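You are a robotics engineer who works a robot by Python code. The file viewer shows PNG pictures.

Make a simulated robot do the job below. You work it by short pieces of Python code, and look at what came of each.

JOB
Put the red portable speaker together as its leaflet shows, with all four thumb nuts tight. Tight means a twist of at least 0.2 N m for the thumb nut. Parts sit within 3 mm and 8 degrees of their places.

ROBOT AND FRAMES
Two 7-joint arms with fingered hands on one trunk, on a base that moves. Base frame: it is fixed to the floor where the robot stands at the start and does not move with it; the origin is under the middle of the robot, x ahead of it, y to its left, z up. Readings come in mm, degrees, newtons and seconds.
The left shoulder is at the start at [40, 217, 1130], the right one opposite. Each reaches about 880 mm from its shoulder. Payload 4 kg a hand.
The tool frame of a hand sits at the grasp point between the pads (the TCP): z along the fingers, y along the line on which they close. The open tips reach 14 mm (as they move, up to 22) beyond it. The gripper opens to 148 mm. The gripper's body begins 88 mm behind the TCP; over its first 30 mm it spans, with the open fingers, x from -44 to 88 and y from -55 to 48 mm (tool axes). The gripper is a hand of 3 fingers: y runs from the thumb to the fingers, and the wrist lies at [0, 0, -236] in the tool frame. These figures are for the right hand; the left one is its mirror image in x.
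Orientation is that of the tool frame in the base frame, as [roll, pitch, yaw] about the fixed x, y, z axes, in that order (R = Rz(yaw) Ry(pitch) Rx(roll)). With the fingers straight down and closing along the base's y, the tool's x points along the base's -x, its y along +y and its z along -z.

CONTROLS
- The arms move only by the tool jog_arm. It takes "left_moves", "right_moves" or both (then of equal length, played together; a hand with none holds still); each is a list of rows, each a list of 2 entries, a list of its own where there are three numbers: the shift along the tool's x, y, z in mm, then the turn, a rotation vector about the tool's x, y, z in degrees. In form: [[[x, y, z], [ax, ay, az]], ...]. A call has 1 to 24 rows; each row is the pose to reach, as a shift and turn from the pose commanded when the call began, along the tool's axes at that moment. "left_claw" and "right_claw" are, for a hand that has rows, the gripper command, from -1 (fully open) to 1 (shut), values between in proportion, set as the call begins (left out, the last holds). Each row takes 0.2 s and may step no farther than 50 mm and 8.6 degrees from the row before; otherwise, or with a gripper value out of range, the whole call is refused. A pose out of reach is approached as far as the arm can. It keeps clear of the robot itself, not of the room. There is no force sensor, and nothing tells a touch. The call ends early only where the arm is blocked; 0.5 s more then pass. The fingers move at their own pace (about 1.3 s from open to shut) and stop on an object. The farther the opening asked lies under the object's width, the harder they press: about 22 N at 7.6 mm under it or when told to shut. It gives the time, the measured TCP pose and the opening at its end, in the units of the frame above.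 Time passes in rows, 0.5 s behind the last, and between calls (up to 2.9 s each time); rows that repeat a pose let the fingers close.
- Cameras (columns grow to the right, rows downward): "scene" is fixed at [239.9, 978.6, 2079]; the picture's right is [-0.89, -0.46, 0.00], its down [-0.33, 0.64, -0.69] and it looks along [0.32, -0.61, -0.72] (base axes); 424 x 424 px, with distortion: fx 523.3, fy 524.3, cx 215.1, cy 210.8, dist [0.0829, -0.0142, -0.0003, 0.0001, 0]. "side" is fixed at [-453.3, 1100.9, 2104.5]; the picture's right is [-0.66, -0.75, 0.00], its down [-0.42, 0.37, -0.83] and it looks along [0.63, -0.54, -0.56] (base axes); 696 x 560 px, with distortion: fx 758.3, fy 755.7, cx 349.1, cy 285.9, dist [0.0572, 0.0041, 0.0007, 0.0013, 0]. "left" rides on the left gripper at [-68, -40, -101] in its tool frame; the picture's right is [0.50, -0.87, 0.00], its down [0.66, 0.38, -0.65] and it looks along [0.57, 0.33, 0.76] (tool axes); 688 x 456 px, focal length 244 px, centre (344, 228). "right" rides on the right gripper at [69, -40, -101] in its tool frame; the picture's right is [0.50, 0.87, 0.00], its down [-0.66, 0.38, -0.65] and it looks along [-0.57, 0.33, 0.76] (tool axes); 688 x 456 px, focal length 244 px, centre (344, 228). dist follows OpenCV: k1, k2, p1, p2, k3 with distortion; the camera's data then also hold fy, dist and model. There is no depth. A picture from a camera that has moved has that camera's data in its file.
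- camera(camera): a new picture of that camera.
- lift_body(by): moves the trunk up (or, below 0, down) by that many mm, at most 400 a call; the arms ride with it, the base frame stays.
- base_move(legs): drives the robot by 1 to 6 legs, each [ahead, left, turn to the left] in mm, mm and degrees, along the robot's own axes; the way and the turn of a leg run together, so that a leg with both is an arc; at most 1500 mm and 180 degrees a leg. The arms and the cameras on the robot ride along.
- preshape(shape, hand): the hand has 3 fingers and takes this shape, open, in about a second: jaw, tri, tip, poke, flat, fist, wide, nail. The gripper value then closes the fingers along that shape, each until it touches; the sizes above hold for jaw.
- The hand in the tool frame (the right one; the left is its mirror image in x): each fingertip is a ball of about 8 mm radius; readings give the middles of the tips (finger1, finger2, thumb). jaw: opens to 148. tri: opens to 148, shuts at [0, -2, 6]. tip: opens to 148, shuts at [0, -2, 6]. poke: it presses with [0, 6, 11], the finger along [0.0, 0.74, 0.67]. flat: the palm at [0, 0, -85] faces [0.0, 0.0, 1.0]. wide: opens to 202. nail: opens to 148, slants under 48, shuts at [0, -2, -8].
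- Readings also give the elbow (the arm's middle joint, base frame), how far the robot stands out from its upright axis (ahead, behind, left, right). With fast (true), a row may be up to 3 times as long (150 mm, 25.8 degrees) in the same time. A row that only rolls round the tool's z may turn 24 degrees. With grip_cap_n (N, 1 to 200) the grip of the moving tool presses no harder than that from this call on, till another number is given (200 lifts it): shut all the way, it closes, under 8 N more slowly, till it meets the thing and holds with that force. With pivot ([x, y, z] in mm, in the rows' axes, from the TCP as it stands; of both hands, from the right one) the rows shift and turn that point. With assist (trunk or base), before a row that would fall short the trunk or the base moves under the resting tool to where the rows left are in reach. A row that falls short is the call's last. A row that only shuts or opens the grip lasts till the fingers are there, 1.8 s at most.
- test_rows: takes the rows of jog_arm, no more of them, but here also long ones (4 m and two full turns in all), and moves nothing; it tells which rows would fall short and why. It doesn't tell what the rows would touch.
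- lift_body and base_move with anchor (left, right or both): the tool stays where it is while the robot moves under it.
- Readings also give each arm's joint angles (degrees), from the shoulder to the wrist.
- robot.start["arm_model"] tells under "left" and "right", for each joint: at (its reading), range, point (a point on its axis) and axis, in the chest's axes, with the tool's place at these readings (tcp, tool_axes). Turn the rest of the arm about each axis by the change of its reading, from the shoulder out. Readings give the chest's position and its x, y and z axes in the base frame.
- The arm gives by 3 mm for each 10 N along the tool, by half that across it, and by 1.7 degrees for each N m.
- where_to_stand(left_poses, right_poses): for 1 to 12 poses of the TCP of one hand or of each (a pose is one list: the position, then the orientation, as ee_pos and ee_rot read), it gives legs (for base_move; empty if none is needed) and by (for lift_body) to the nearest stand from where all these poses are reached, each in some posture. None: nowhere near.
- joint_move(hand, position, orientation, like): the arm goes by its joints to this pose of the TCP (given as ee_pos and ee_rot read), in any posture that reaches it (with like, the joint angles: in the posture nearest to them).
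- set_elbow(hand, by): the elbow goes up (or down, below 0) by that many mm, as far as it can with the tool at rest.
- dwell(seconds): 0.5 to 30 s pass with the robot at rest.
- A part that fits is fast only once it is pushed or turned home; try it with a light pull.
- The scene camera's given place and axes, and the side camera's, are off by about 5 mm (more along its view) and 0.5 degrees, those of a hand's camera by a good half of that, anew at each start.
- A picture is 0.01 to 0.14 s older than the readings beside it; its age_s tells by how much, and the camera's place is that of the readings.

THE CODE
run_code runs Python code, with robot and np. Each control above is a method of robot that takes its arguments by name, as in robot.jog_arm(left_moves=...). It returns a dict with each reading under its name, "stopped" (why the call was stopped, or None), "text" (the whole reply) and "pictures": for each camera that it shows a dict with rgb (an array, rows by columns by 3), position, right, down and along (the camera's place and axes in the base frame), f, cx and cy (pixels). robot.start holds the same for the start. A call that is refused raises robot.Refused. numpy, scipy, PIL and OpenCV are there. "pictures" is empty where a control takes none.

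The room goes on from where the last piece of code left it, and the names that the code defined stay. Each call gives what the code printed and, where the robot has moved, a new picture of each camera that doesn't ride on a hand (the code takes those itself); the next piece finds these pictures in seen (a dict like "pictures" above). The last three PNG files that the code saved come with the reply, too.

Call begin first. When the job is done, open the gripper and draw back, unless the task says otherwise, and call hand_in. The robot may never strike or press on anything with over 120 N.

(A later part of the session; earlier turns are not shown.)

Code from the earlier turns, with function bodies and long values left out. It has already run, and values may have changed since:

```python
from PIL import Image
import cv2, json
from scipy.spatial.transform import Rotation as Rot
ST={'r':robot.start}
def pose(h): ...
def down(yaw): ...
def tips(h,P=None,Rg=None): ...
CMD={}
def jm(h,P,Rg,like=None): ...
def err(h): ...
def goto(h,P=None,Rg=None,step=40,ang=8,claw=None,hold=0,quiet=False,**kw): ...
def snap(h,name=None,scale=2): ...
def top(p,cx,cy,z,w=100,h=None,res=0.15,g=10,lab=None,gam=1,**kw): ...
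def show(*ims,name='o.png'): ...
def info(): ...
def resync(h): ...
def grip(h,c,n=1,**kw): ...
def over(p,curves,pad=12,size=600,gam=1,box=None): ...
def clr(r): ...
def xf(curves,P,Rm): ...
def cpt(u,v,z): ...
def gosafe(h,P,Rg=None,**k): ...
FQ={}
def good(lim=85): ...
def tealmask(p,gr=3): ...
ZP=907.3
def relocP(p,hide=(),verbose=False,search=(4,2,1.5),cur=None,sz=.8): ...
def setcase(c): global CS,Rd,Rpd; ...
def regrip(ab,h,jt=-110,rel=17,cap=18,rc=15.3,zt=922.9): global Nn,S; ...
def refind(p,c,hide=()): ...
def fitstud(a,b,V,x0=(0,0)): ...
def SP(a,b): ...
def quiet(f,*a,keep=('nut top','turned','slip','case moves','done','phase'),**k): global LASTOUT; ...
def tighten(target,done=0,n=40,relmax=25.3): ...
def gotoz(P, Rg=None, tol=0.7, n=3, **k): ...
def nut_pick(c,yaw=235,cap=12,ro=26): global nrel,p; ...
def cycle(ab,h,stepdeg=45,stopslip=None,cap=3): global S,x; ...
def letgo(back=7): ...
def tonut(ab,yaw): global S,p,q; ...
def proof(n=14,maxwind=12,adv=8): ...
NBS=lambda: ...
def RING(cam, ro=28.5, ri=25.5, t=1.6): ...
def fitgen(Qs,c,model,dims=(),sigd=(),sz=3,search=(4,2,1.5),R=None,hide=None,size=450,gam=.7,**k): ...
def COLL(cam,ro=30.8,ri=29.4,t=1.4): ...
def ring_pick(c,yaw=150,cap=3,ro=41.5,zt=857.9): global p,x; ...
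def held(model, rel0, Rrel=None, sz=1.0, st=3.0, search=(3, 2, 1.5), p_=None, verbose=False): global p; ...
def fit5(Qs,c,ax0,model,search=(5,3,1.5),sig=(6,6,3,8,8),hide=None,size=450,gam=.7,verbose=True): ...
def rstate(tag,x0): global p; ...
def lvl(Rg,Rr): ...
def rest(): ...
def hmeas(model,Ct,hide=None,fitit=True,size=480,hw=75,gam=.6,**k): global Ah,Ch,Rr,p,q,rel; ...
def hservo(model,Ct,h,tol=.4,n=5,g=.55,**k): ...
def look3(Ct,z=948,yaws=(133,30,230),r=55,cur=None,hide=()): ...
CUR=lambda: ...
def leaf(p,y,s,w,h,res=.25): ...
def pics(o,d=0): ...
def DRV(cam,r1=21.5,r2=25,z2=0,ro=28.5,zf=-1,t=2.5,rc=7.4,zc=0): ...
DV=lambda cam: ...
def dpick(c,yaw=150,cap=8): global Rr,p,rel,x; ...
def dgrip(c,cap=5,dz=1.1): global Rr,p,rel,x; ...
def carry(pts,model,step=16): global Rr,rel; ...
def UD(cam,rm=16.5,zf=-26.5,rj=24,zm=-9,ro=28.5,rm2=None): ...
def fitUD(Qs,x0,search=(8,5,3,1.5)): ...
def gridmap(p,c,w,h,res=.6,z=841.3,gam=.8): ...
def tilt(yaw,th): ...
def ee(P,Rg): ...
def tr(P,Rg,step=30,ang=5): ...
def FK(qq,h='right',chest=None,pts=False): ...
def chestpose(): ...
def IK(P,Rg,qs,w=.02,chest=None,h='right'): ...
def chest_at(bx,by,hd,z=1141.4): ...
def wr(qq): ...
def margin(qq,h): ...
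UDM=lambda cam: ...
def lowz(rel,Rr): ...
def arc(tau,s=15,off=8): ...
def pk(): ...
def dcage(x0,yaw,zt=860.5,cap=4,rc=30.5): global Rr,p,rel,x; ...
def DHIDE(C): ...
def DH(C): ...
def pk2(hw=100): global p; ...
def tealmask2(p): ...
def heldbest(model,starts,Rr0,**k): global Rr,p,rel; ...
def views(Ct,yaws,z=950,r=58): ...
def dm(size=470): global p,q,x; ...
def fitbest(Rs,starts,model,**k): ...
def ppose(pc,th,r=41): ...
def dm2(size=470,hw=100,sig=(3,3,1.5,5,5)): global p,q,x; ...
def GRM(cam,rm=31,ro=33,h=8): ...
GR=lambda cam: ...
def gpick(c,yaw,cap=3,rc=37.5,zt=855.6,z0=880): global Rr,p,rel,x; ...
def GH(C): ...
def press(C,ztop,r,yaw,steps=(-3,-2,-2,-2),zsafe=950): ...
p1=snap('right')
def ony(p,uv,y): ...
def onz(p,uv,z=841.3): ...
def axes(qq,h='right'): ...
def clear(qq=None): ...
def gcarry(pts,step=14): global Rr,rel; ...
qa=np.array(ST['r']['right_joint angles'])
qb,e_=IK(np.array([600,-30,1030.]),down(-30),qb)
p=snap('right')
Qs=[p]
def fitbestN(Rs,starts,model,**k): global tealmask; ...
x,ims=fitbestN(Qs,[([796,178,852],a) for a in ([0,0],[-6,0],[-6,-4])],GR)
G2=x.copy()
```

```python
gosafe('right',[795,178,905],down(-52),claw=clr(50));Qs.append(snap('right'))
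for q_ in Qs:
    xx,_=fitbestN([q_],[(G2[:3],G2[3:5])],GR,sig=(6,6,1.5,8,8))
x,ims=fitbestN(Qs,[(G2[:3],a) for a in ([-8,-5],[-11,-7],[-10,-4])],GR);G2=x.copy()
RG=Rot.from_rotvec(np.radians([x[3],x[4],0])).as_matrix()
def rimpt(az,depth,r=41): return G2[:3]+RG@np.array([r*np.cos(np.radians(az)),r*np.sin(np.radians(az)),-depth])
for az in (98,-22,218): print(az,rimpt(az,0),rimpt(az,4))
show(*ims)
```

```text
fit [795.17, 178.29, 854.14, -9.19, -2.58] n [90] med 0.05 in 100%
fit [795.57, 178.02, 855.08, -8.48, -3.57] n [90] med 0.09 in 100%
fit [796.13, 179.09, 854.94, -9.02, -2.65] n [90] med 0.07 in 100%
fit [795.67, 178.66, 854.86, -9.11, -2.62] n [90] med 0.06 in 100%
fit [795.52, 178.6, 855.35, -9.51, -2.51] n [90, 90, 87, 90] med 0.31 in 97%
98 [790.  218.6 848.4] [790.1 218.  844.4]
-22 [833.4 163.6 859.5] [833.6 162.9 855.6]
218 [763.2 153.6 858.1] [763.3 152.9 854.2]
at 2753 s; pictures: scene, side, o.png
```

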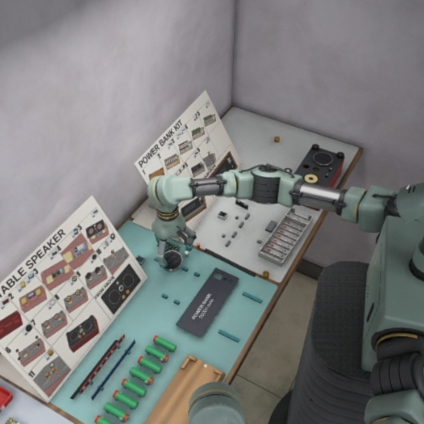

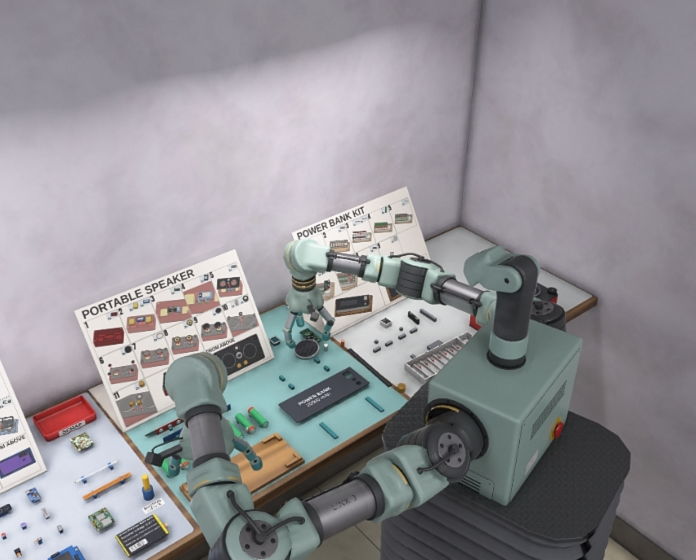

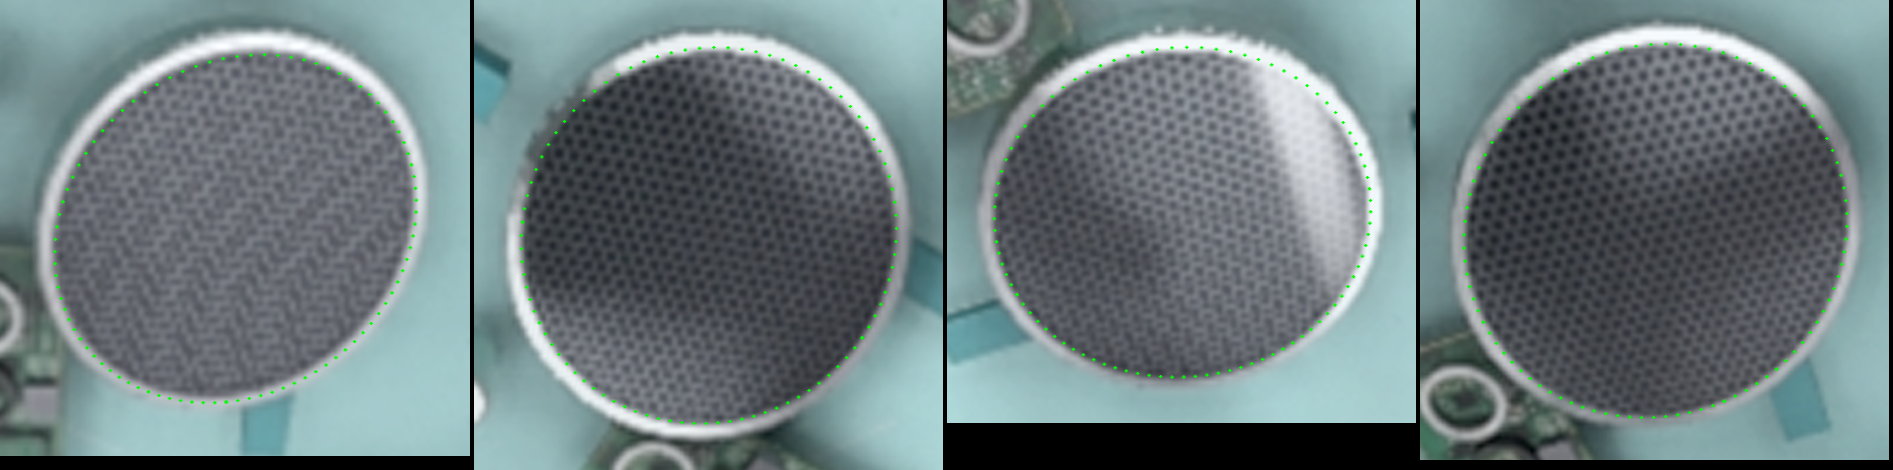

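```python
T0=np.array([rimpt(98,0),rimpt(-22,4),rimpt(218,4)]);T0[0,2]=849.4
n=np.cross(T0[1]-T0[0],T0[2]-T0[0]);n*=np.sign(n[2])/np.linalg.norm(n)
Rn=Rot.from_rotvec(np.cross([0,0,1],n)/np.linalg.norm(np.cross([0,0,1],n))*np.arccos(n[2])).as_matrix();Rg=Rn@down(-52);Pg=T0.mean(0)+n*6;print(n*57.3,Pg)
gosafe('right',Pg+[0,0,25],Rg,claw=clr(45));grip('right',clr(45),2,grip_cap_n=3)
gotoz(Pg+[0,0,8],Rg,step=5);print(tips('right'));p=snap('right');a=cv2.resize(p['rgb'][80:330,180:510],None,fx=2.7,fy=2.7,interpolation=cv2.INTER_CUBIC)
gotoz(Pg+[0,0,.3],Rg,step=3,n=2);print(tips('right'),err('right'));p=snap('right');b=cv2.resize(p['rgb'][80:330,180:510],None,fx=2.7,fy=2.7,interpolation=cv2.INTER_CUBIC);show(a,b)
```

```text
[-1.9  4.9 57.1] [795.4 178.7 859. ]
[[788.2 222.3 857. ]
 [835.8 162.4 863.8]
 [759.1 152.4 862.9]]
[[789.6 221.1 850.1]
 [837.1 161.1 856.5]
 [760.4 151.1 855.8]] (array([-0.8,  1. ,  0.4]), array([-0. ,  0.2, -0.1]))
at 2758 s; pictures: scene, side, o.png
```

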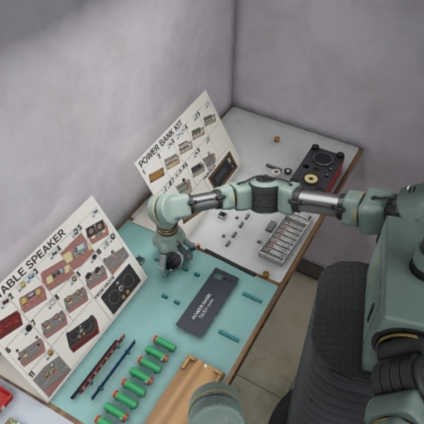

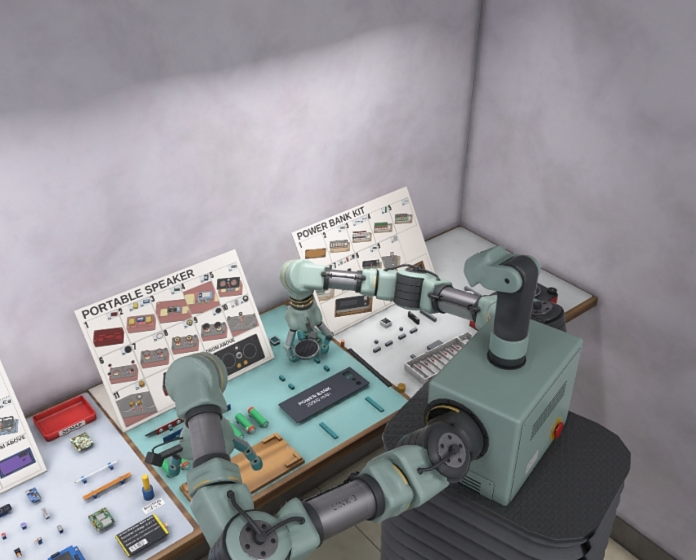

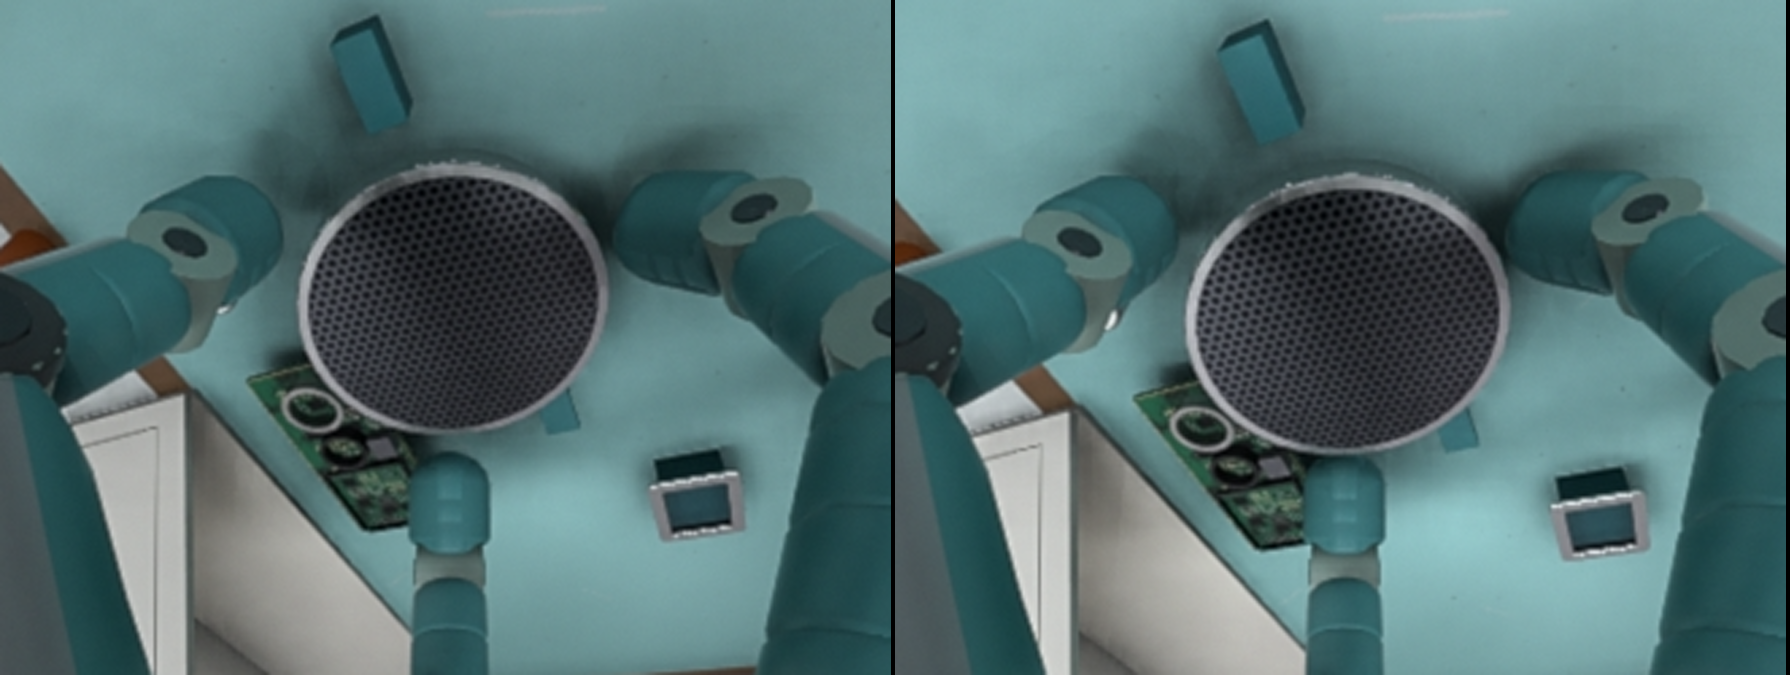

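```python
def heldN(model,rel0,Rr0,nmin=60,**k):
    global tealmask
    tm=tealmask;tealmask=lambda p,gr=3:None
    try: a,b,im=held(model,rel0,Rr0,verbose=True,**k)
    finally: tealmask=tm
    n=int(FQ['txt'].split(' n [')[1].split(']')[0]);ok=n>=nmin and FQ['med']<.25
    return a,b,im,ok
goto('right',CMD['right'][0]+[0,0,-1],quiet=True);P,Rt=pose('right');rel,Rr,im0,ok=heldN(GR,Rt.T@(G2[:3]-P),Rt.T@RG)
grip('right',clr(37.5),6,grip_cap_n=2.5);rel,Rr,im0,ok=heldN(GR,rel,Rr,search=(5,3,1.5),sz=2);print(tips('right'))
goto('right',CMD['right'][0]+[0,1,3],step=1.5);rel,Rr,im,ok=heldN(GR,rel,Rr,search=(6,3,1.5),sz=2);print(ok,tips('right')[:,2]);show(im0,im)
```

```text
rel [1.54, 0.06, 3.6] tilt(world x,y) [-2.7  9.1] [86] med 0.06 in 100% [44.6 44.9 44. ]
rel [0.6, 0.31, 2.79] tilt(world x,y) [-2.7  9.4] [73] med 0.06 in 100% [40.1 38.9 39. ]
[[791.  217.4 849.3]
 [831.7 162.9 855.6]
 [765.4 153.4 852.7]]
rel [0.64, 0.38, 3.06] tilt(world x,y) [-2.9 10.3] [74] med 0.05 in 100% [40.1 38.9 39. ]
True [851.2 857.5 854.6]
at 2761 s; pictures: scene, side, o.png
```

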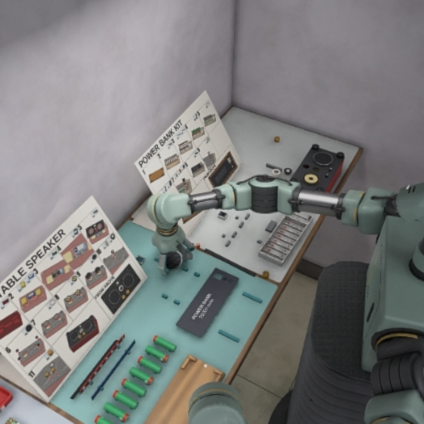

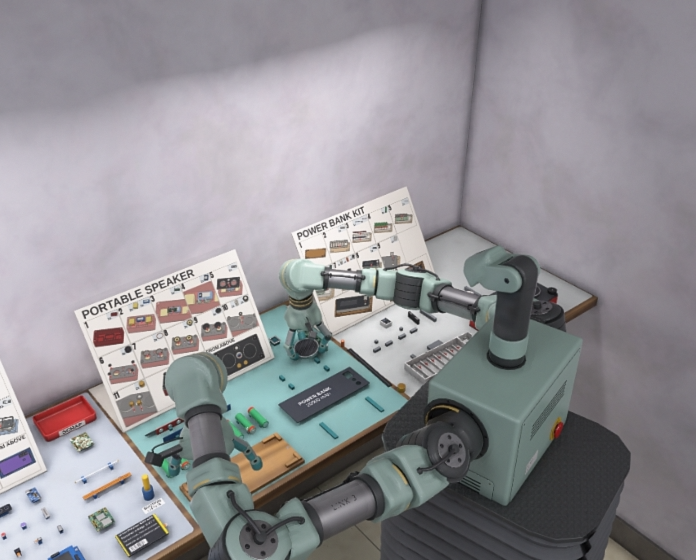

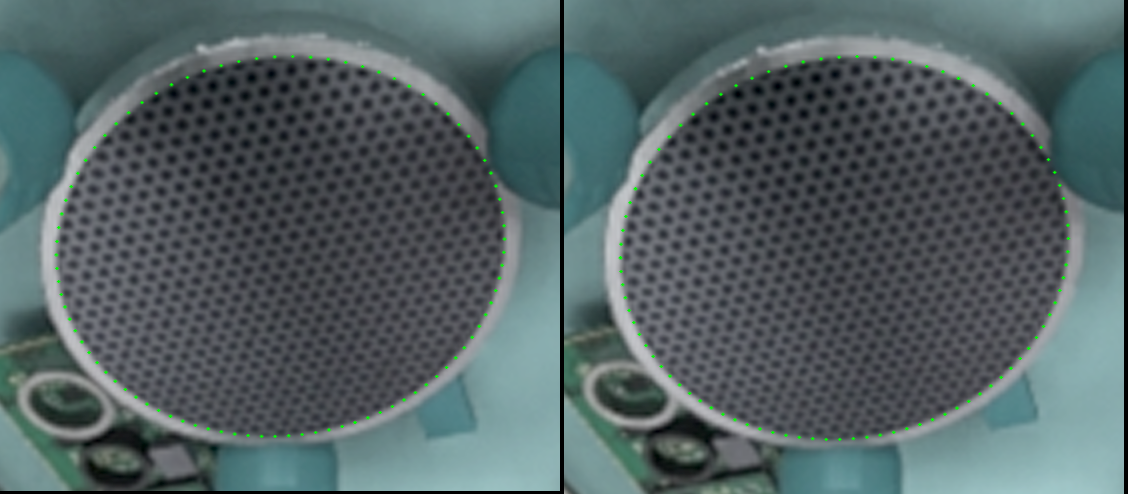

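```python
goto('right',CMD['right'][0]+[-3,35,.5],step=4);rel,Rr,im,ok=heldN(GR,rel,Rr,search=(6,3,1.5),sz=2);print(ok,tips('right')[:,2])
P0=CMD['right'][0].copy();goto('right',[P0[0],P0[1],P0[2]-2],step=2)
grip('right',clr(45),3);goto('right',CMD['right'][0]+[0,0,14],step=4);gosafe('right',[P0[0],P0[1],900],down(-20));p=snap('right')
x,ims=fitbestN([p],[([P0[0]+dx,P0[1]+dy,849.7],[0,0]) for dx in (-3,2) for dy in (-3,2)],GR,sig=(6,6,1,3,3));show(im,*ims);Image.fromarray(p['rgb']).resize((1032,684),Image.LANCZOS).save('w.png')
```

```text
rel [0.61, 0.59, 3.24] tilt(world x,y) [-2.5 10.5] [74] med 0.06 in 100% [40.1 39.9 39. ]
True [851.9 858.  855.3]
fit [793.17, 212.35, 851.55, -1.5, -2.6] n [90] med 0.07 in 100%
at 2769 s; pictures: scene, side, o.png, w.png
```

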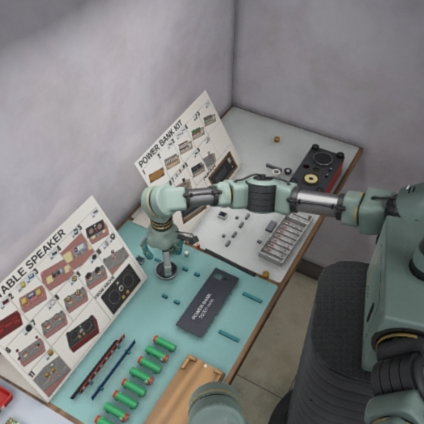

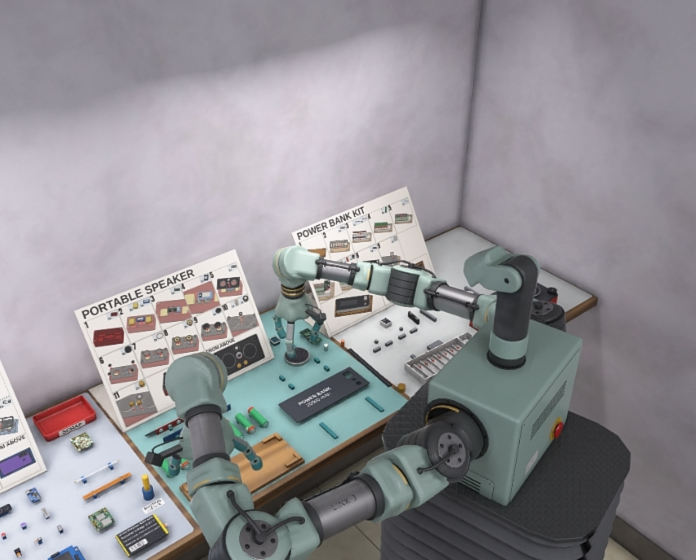

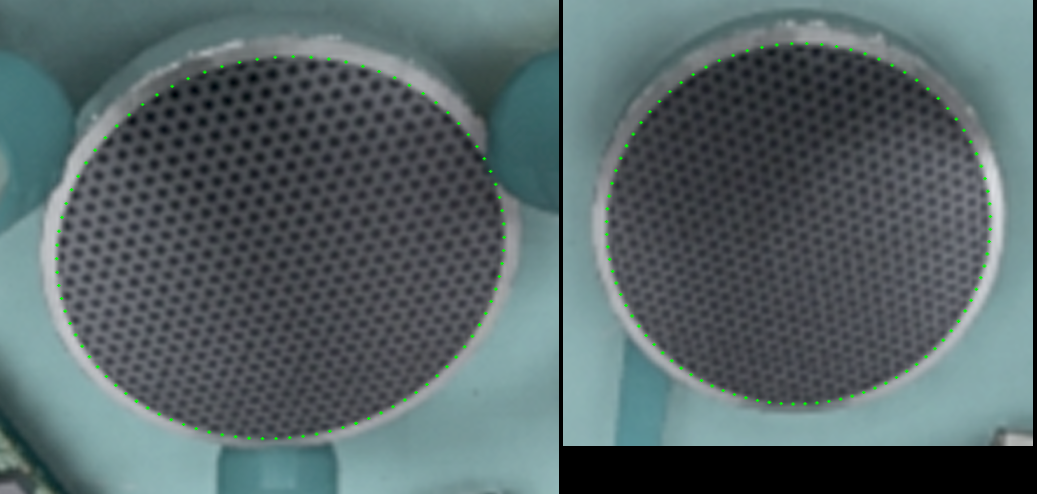

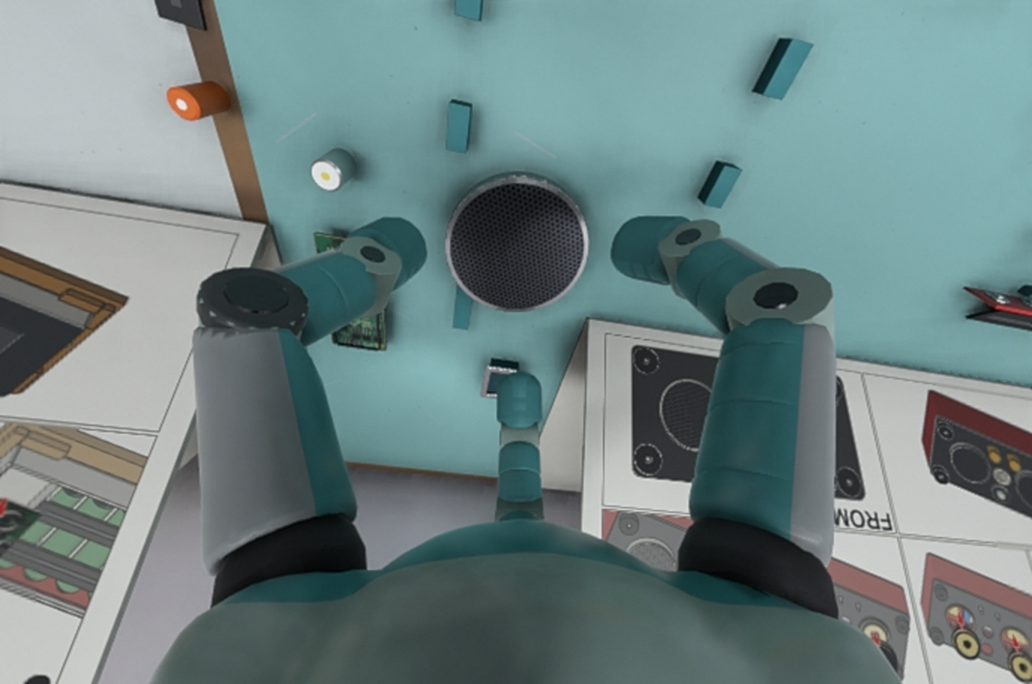

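```python
G2=x.copy();RG=Rot.from_rotvec(np.radians([x[3],x[4],0])).as_matrix()
gosafe('right',[G2[0],G2[1],880],down(-38),claw=clr(45));gotoz([G2[0],G2[1],858],step=5,tol=.5)
P,Rt=pose('right');rel,Rr,im0,ok=heldN(GR,Rt.T@(G2[:3]-P),Rt.T@RG);d=Rt@rel
goto('right',CMD['right'][0]+[d[0]*.7,d[1]*.7,854.6-P[2]],quiet=True);print(tips('right')[:,2],err('right')[0])
P,Rt=pose('right');rel,Rr,im0,ok=heldN(GR,Rt.T@(G2[:3]-P),Rt.T@RG)
grip('right',clr(37.5),6,grip_cap_n=3);rel,Rr,im0,ok=heldN(GR,rel,Rr,search=(5,3,1.5),sz=2)
goto('right',CMD['right'][0]+[0,0,6],step=2);rel,Rr,im,ok=heldN(GR,rel,Rr,search=(6,3,1.5),sz=2);print(ok,tips('right')[:,2]);show(im0,im)
```

```text
rel [-0.5, -0.6, 6.33] tilt(world x,y) [-2.3  1.5] [88] med 0.08 in 100% [45.  45.3 45.2]
[850.  851.4 850.3] [-0.2  0.5  2.6]
rel [0.14, -0.4, 3.46] tilt(world x,y) [-2.4  1.5] [86] med 0.07 in 100% [45.  45.3 45.2]
rel [1.11, 1.03, 4.42] tilt(world x,y) [0.5 0.1] [74] med 0.07 in 100% [40.3 39.6 38.4]
rel [0.81, 1.08, 4.78] tilt(world x,y) [1.3 0.6] [74] med 0.08 in 100% [40.3 38.9 38.4]
True [853.7 854.2 853.4]
at 2776 s; pictures: scene, side, o.png
```

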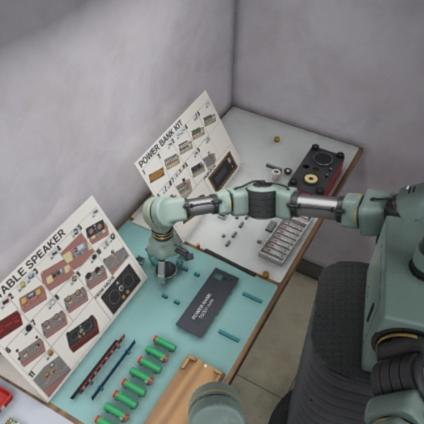

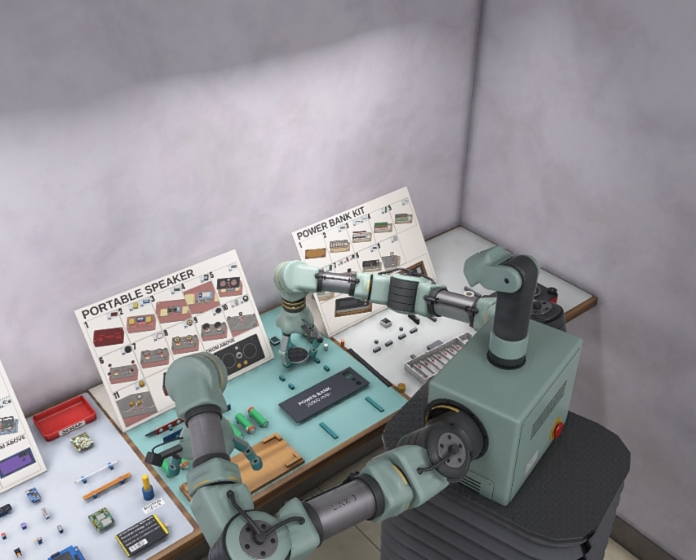

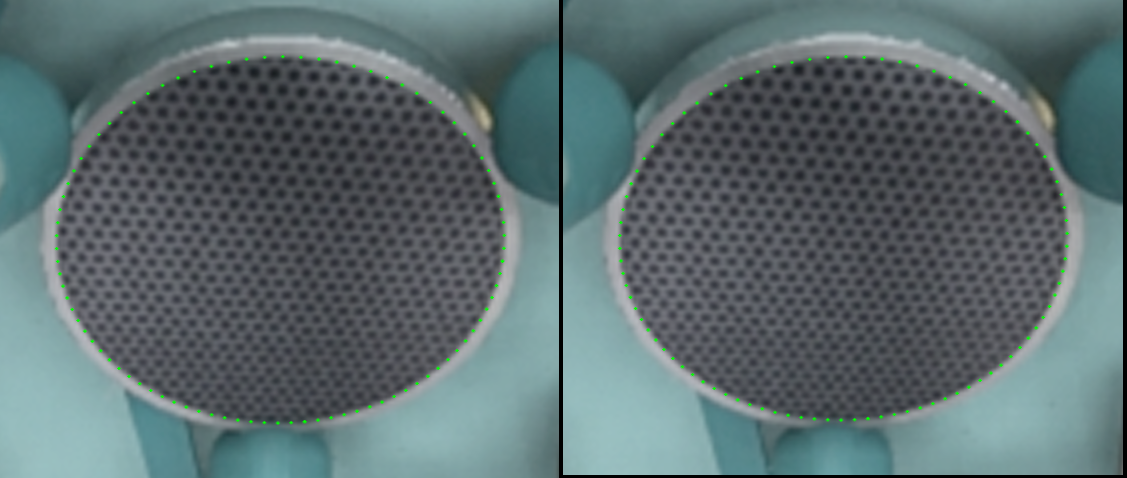

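```python
def gcarry(pts,step=8,lim=5.7):
    global rel,Rr
    for P,yw in pts:
        gosafe('right',P,down(yw),step=step,ang=3);rel,Rr,im,ok=heldN(GR,rel,Rr,search=(4,2,1.5),sz=1.5)
        if not ok or rel[2]>lim: print('STOP at',P);break
    return im
im=gcarry([([788,214,871],-38),([720,205,872],-36),([680,130,873],-34),([665,50,872],-30),([655,-32,871],-30)]);info()
Image.fromarray(p['rgb']).resize((1376,912),Image.LANCZOS).save('w.png')
```

```text
rel [0.8, 1.08, 4.78] tilt(world x,y) [1.2 0.6] [74] med 0.08 in 100% [40.3 38.9 38.4]
rel [0.77, 1.1, 4.79] tilt(world x,y) [1.7 0.6] [75] med 0.08 in 100% [40.3 38.9 38.4]
rel [0.96, 1.07, 4.38] tilt(world x,y) [0.3 0.3] [74] med 0.07 in 100% [40.3 38.2 38.4]
rel [0.69, 1.02, 4.82] tilt(world x,y) [1.3 0. ] [73] med 0.07 in 100% [39.4 39.1 38.4]
rel [0.86, 1.11, 4.8] tilt(world x,y) [1.6 0.3] [73] med 0.06 in 100% [39.4 38.2 38.4]
left [372.2, 700.4, 1085.1] [178.9, 0.1, -66.7] q [131.8, 77.5, -105.9, 113.2, -126.3, 141.9, -7.7] el [123.9, 778.5, 1222.3] open 147.6
right [655.8, -32.1, 871.0] [-179.7, 0.0, 149.9] q [62.5, 59.6, -61.4, 108.4, 120.5, -122.1, 40.3] el [480.6, -251.1, 1073.2] open 61.6
[137.0, 198.2, 13.3] [525.0, 276.0, 637.0, 595.0] [139.9, 200.1, 1156.4]
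at 2790 s; pictures: scene, side, w.png
```

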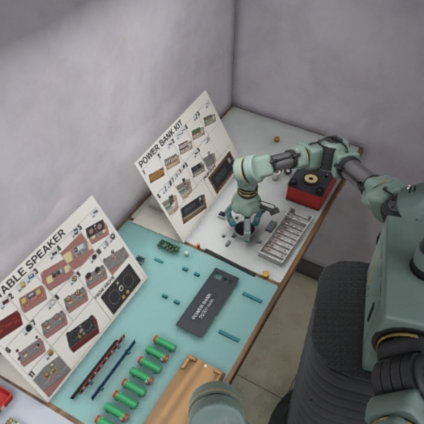

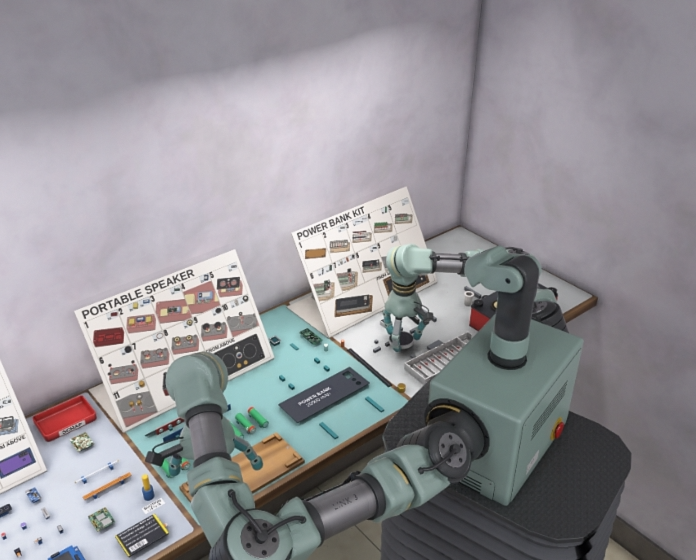

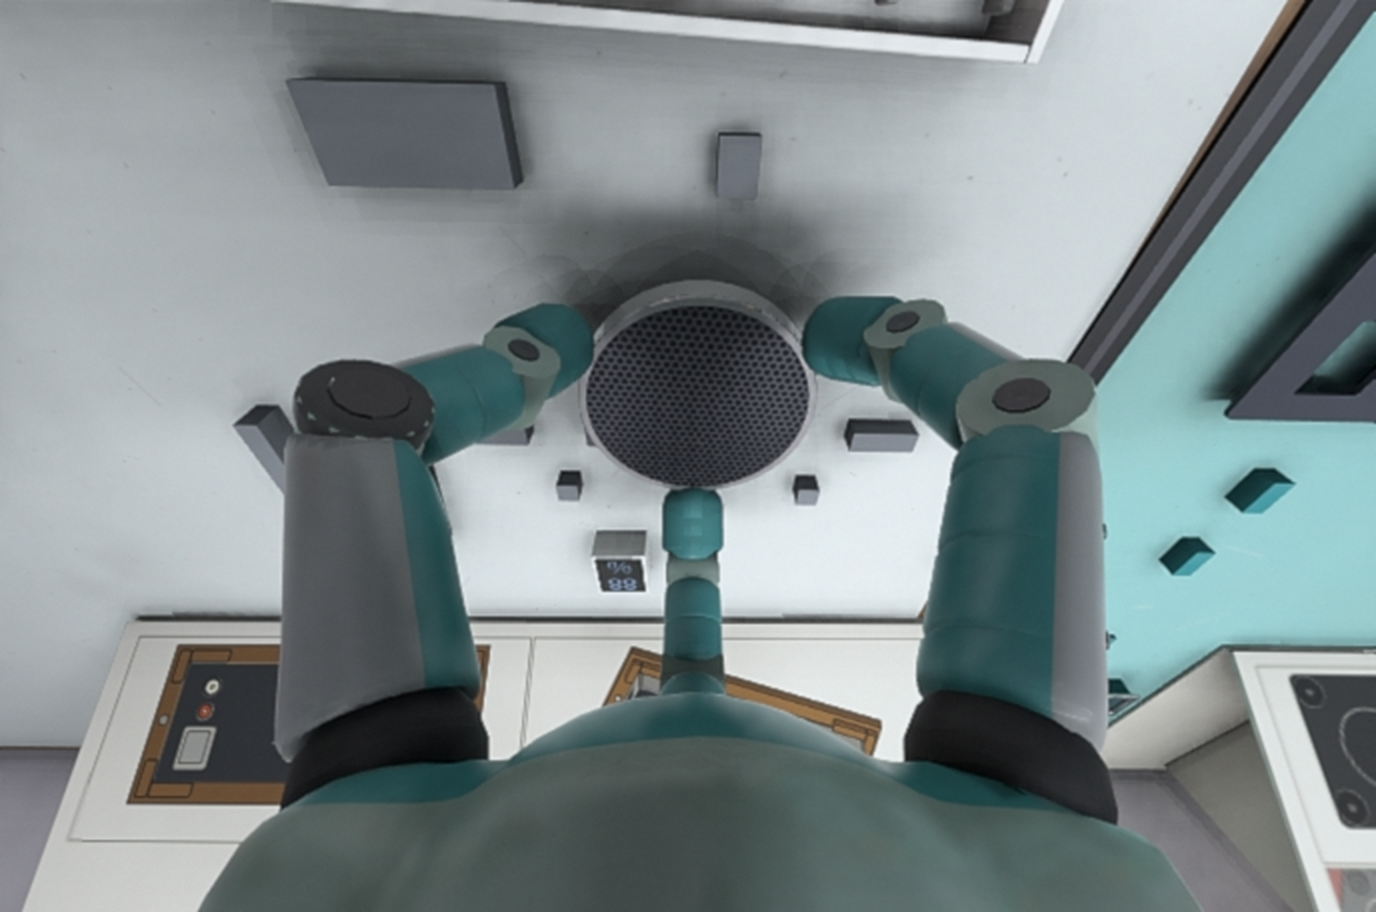

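```python
im=gcarry([([628,-32,871],-30)]);show(np.array(top(p,690,-32,848,180,70,res=.1,gam=.8)))
```

```text
rel [0.88, 1.1, 4.77] tilt(world x,y) [1.7 0.3] [73] med 0.05 in 100% [39.4 38.2 38.4]
at 2792 s; pictures: scene, side, o.png
```

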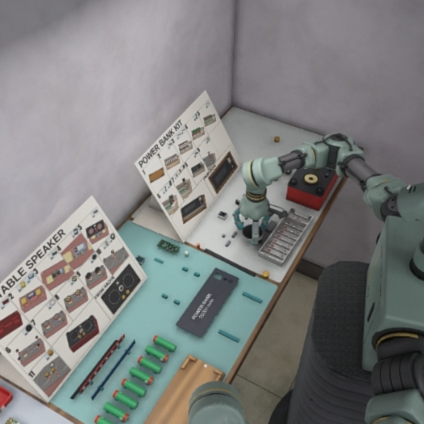

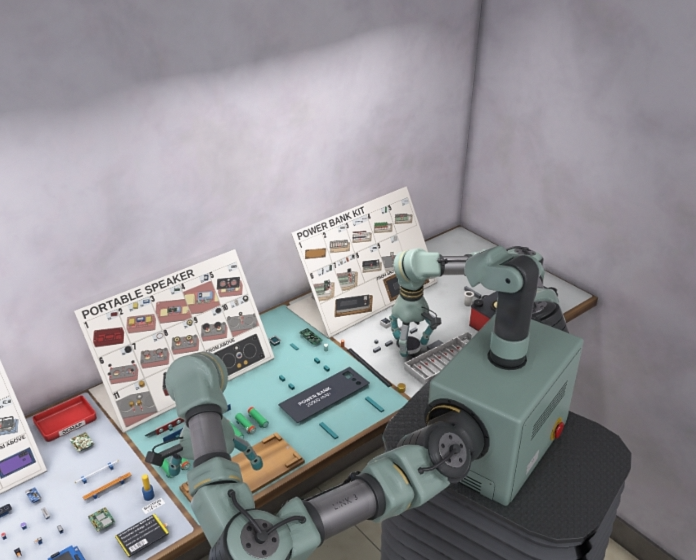

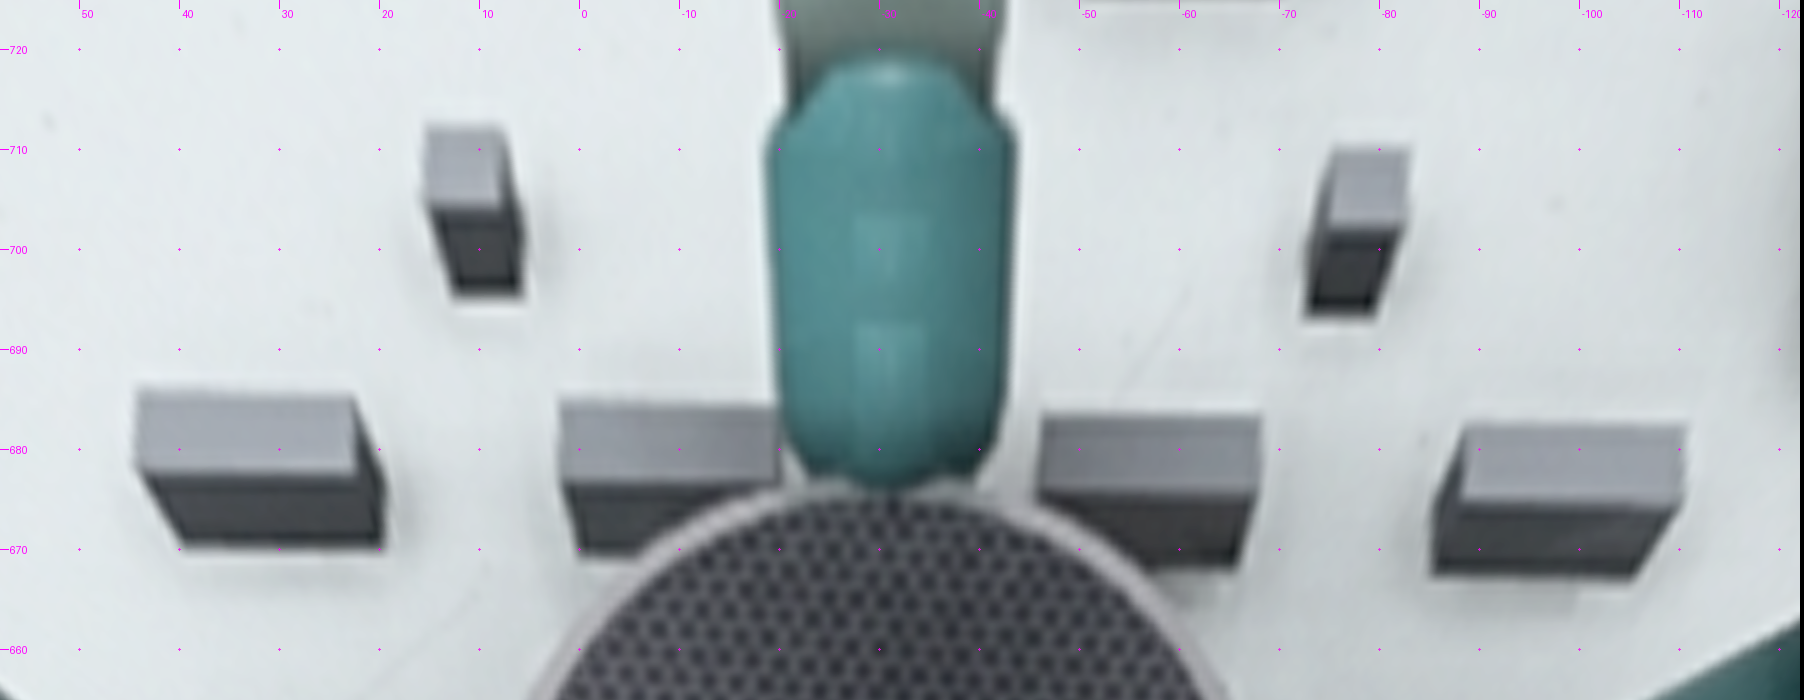

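```python
B=np.array([680,-33.1,857.6])
im=gcarry([([680,-33,869],-30)])
for k in range(3):
    P,Rt=pose('right');d=B+[0,0,2]-(P+Rt@rel)
    if np.abs(d).max()<.6: break
    goto('right',CMD['right'][0]+d*.75,step=2.5,quiet=True)
rel,Rr,im,ok=heldN(GR,rel,Rr,search=(4,2,1.5),sz=1.5);P,Rt=pose('right');print(P+Rt@rel-B);assert ok
goto('right',CMD['right'][0]+[0,0,-1.2],quiet=True)
grip('right',clr(45),3);rel,Rr,im,ok=heldN(GR,rel+[0,0,.8],Rr,search=(4,2,1.5),sz=1.5);P,Rt=pose('right');print(P+Rt@rel-B);show(im)
```

```text
rel [0.84, 1.14, 4.81] tilt(world x,y) [1.5 0.1] [73] med 0.08 in 100% [39.4 38.2 38.4]
rel [0.61, 1.05, 4.95] tilt(world x,y) [1.3 0.4] [77] med 0.08 in 100% [41.3 38.7 38.4]
[0.9 0.1 1.7]
rel [1.17, 1.26, 4.12] tilt(world x,y) [0.  0.1] [87] med 0.07 in 100% [45.1 44.8 44.9]
[-0.5 -0.3  1.8]
at 2797 s; pictures: scene, side, o.png
```

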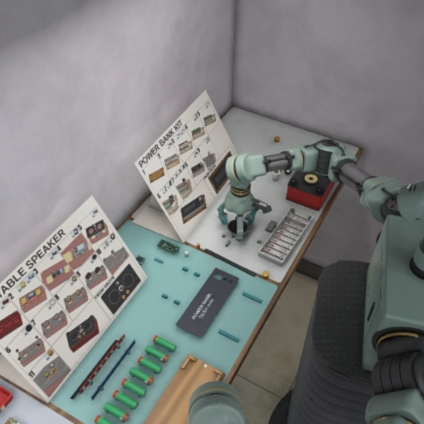

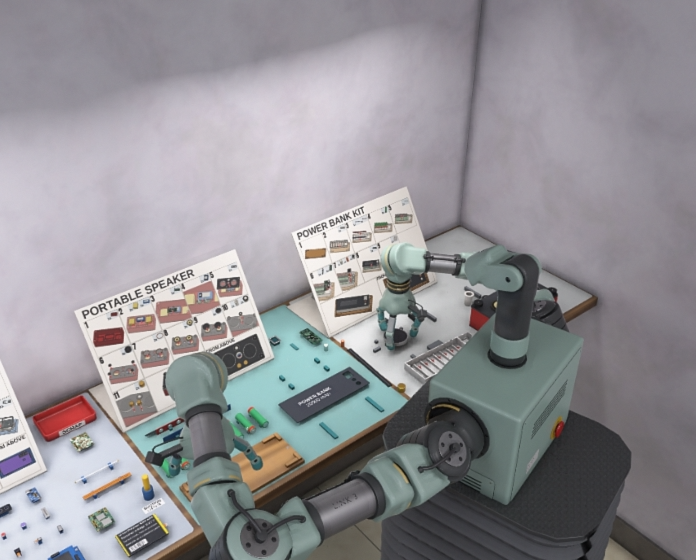

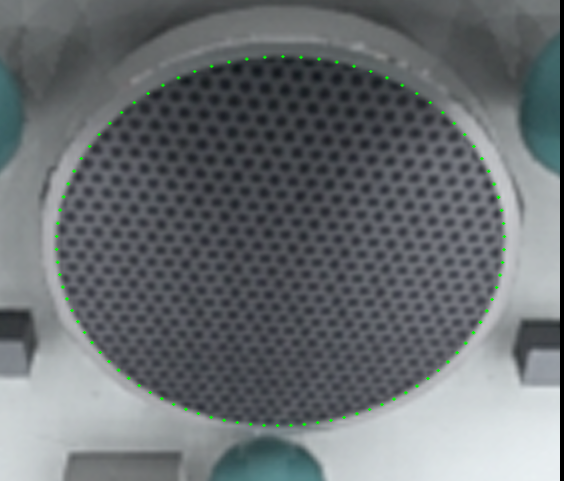

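```python
for k in range(3):
    P,Rt=pose('right');d=Rt@(rel-[0,0,2.6])
    if np.abs(d).max()<.6: break
    goto('right',CMD['right'][0]+d*.7,quiet=True);P2,Rt2=pose('right');rel,Rr,im,ok=heldN(GR,Rt2.T@(P+Rt@rel-P2),Rr,search=(3,1.5),sz=1.)
grip('right',clr(37),6,grip_cap_n=3.5);rel,Rr,im0,ok=heldN(GR,rel,Rr,search=(5,3,1.5),sz=2)
Ct=cpt(0,55,ZP)
im=gcarry([([678,-36,872],-30),([635,-170,873],5),([630,-180,945],25),([Ct[0],Ct[1],945],47)],lim=5);show(im0,im);info()
```

```text
rel [-0.22, 0.17, 2.24] tilt(world x,y) [-0.  0.] [84] med 0.06 in 100% [45.8 44.8 44.9]
rel [-0.43, 0.1, 1.22] tilt(world x,y) [ 0.3 -0.8] [74] med 0.06 in 100% [38.4 38.6 39.3]
rel [-0.41, 0.08, 1.18] tilt(world x,y) [ 0.2 -0.8] [74] med 0.06 in 100% [38.4 38.6 39.3]
rel [-0.28, 0.09, 1.43] tilt(world x,y) [ 0.2 -0.2] [73] med 0.06 in 100% [38.2 38.8 39.3]
rel [-0.39, 0.16, 1.58] tilt(world x,y) [ 0.1 -0.3] [73] med 0.08 in 100% [38.2 38.8 39.3]
rel [-0.34, 0.43, 1.61] tilt(world x,y) [0.2 0.5] [70] med 0.07 in 100% [38.5 39.8 38. ]
left [374.3, 698.8, 1085.7] [178.9, 0.1, -66.7] q [131.2, 77.5, -105.8, 113.3, -126.1, 141.1, -7.2] el [126.8, 778.8, 1225.1] open 147.6
right [541.4, -293.7, 943.3] [179.9, 0.2, -132.9] q [45.8, 105.2, -53.6, 108.5, 127.4, -96.3, -88.3] el [270.9, -363.9, 1222.2] open 61.7
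[137.0, 198.2, 13.3] [439.0, 276.0, 636.0, 674.0] [138.5, 200.2, 1159.1]
at 2812 s; pictures: scene, side, o.png
```

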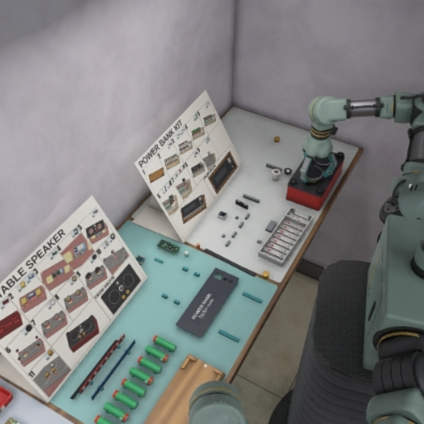

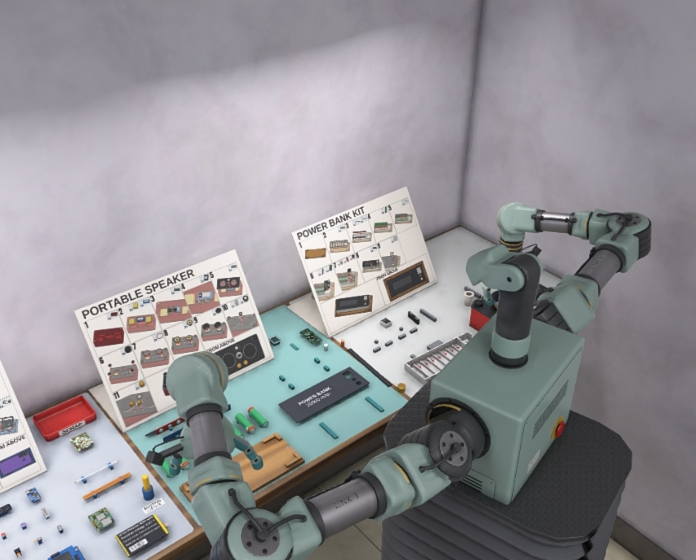

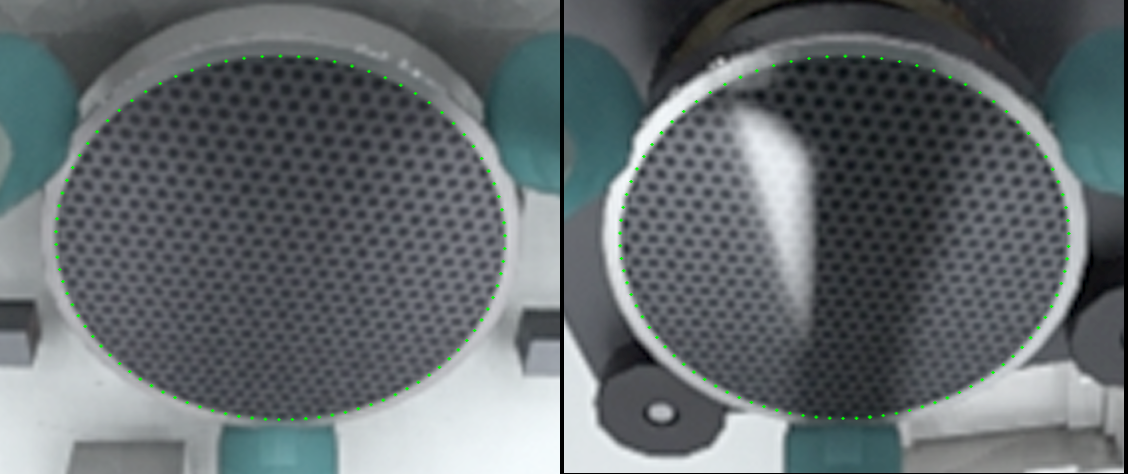

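```python
p=snap('right');tealmask(p);P,Rt=p['T'];q=relocP(p,NBS()+GH(P+Rt@rel)+GH(cpt(0,-55,ZP+9.8)),cur=CUR(),search=(8,4,2,1.5));print(q['case'],FQ['txt']);good(85);setcase(q['case']);Ct=cpt(0,55,ZP)
GH2=lambda C:GH(C)+GH(cpt(0,-55,ZP+9.8))
ims=hservo(GR,Ct,21,tol=.6,n=3,hide=GH2,sz=.5,st=1.5,hw=130,size=700)
ims=hservo(GR,Ct,15.2,tol=.35,n=6,hide=GH2,sz=.4,st=1.5,hw=130,size=700);show(ims[-1])
```

```text
[ 543.1 -349.3  907.7   -0.4] fit [543.05, -349.28, 907.66, -0.35] n [54] med 0.15 in 94%
part-target [-1.13, 1.27, 35.06] tilt [0.2 0.5] rel [-0.3  0.4  1.6] [84] med 0.06 in 100% | case [ 0.  -0.   0.4  0. ] [54] med 0.18 in 94% tipz [938.  938.4 938.1] ez -1.7 [38.5 39.8 38. ]
part-target [-0.33, -0.45, 23.3] tilt [0.2 0.6] rel [-0.3  0.4  1.6] [84] med 0.06 in 100% | case [-0.4  0.2  0.3  0. ] [60] med 0.18 in 97% tipz [926.3 926.6 926.4] ez -0.7 [38.5 39.8 38. ]
part-target [0.17, 0.08, 23.11] tilt [0.2 0.6] rel [-0.4  0.4  1.6] [85] med 0.07 in 100% | case [-0.9  0.3 -0.2 -0. ] [60] med 0.15 in 95% tipz [926.1 926.4 926.2] ez 0.2 [38.5 39.8 38. ]
part-target [0.17, 0.08, 23.12] tilt [0.3 0.6] rel [-0.3  0.4  1.6] [84] med 0.06 in 100% | case [-0.9  0.3 -0.3 -0. ] [60] med 0.16 in 95% tipz [926.1 926.4 926.2] ez 0.2 [38.5 39.8 38. ]
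part-target [0.39, 0.69, 15.9] tilt [0.6 0.4] rel [-0.5  0.2  1.7] [84] med 0.06 in 100% | case [-0.8 -0.3  0.3 -0.1] [61] med 0.19 in 97% tipz [919.1 919.1 919. ] ez 0.3 [38.6 39.7 38.5]
part-target [0.4, 0.35, 15.51] tilt [0.9 0.2] rel [-0.6  0.2  1.7] [84] med 0.06 in 100% | case [-0.8 -0.3  0.3 -0.1] [59] med 0.18 in 97% tipz [918.7 918.8 918.7] ez 0.3 [38.6 39.7 38.5]
part-target [-0.71, 0.09, 14.86] tilt [0.9 0.3] rel [-0.5  0.1  1.7] [84] med 0.06 in 100% | case [ 0.2 -0.4  0.4 -0. ] [61] med 0.15 in 95% tipz [917.9 918.1 918.1] ez -1.0 [38.4 39.7 38.5]
part-target [0.2, -0.1, 15.71] tilt [0.9 0.2] rel [-0.5  0.1  1.8] [84] med 0.06 in 100% | case [-0.7  0.2  0.3 -0.1] [60] med 0.22 in 97% tipz [918.7 919.1 918.9] ez 0.0 [38.4 39.7 38.5]
at 2817 s; pictures: scene, side, o.png
```

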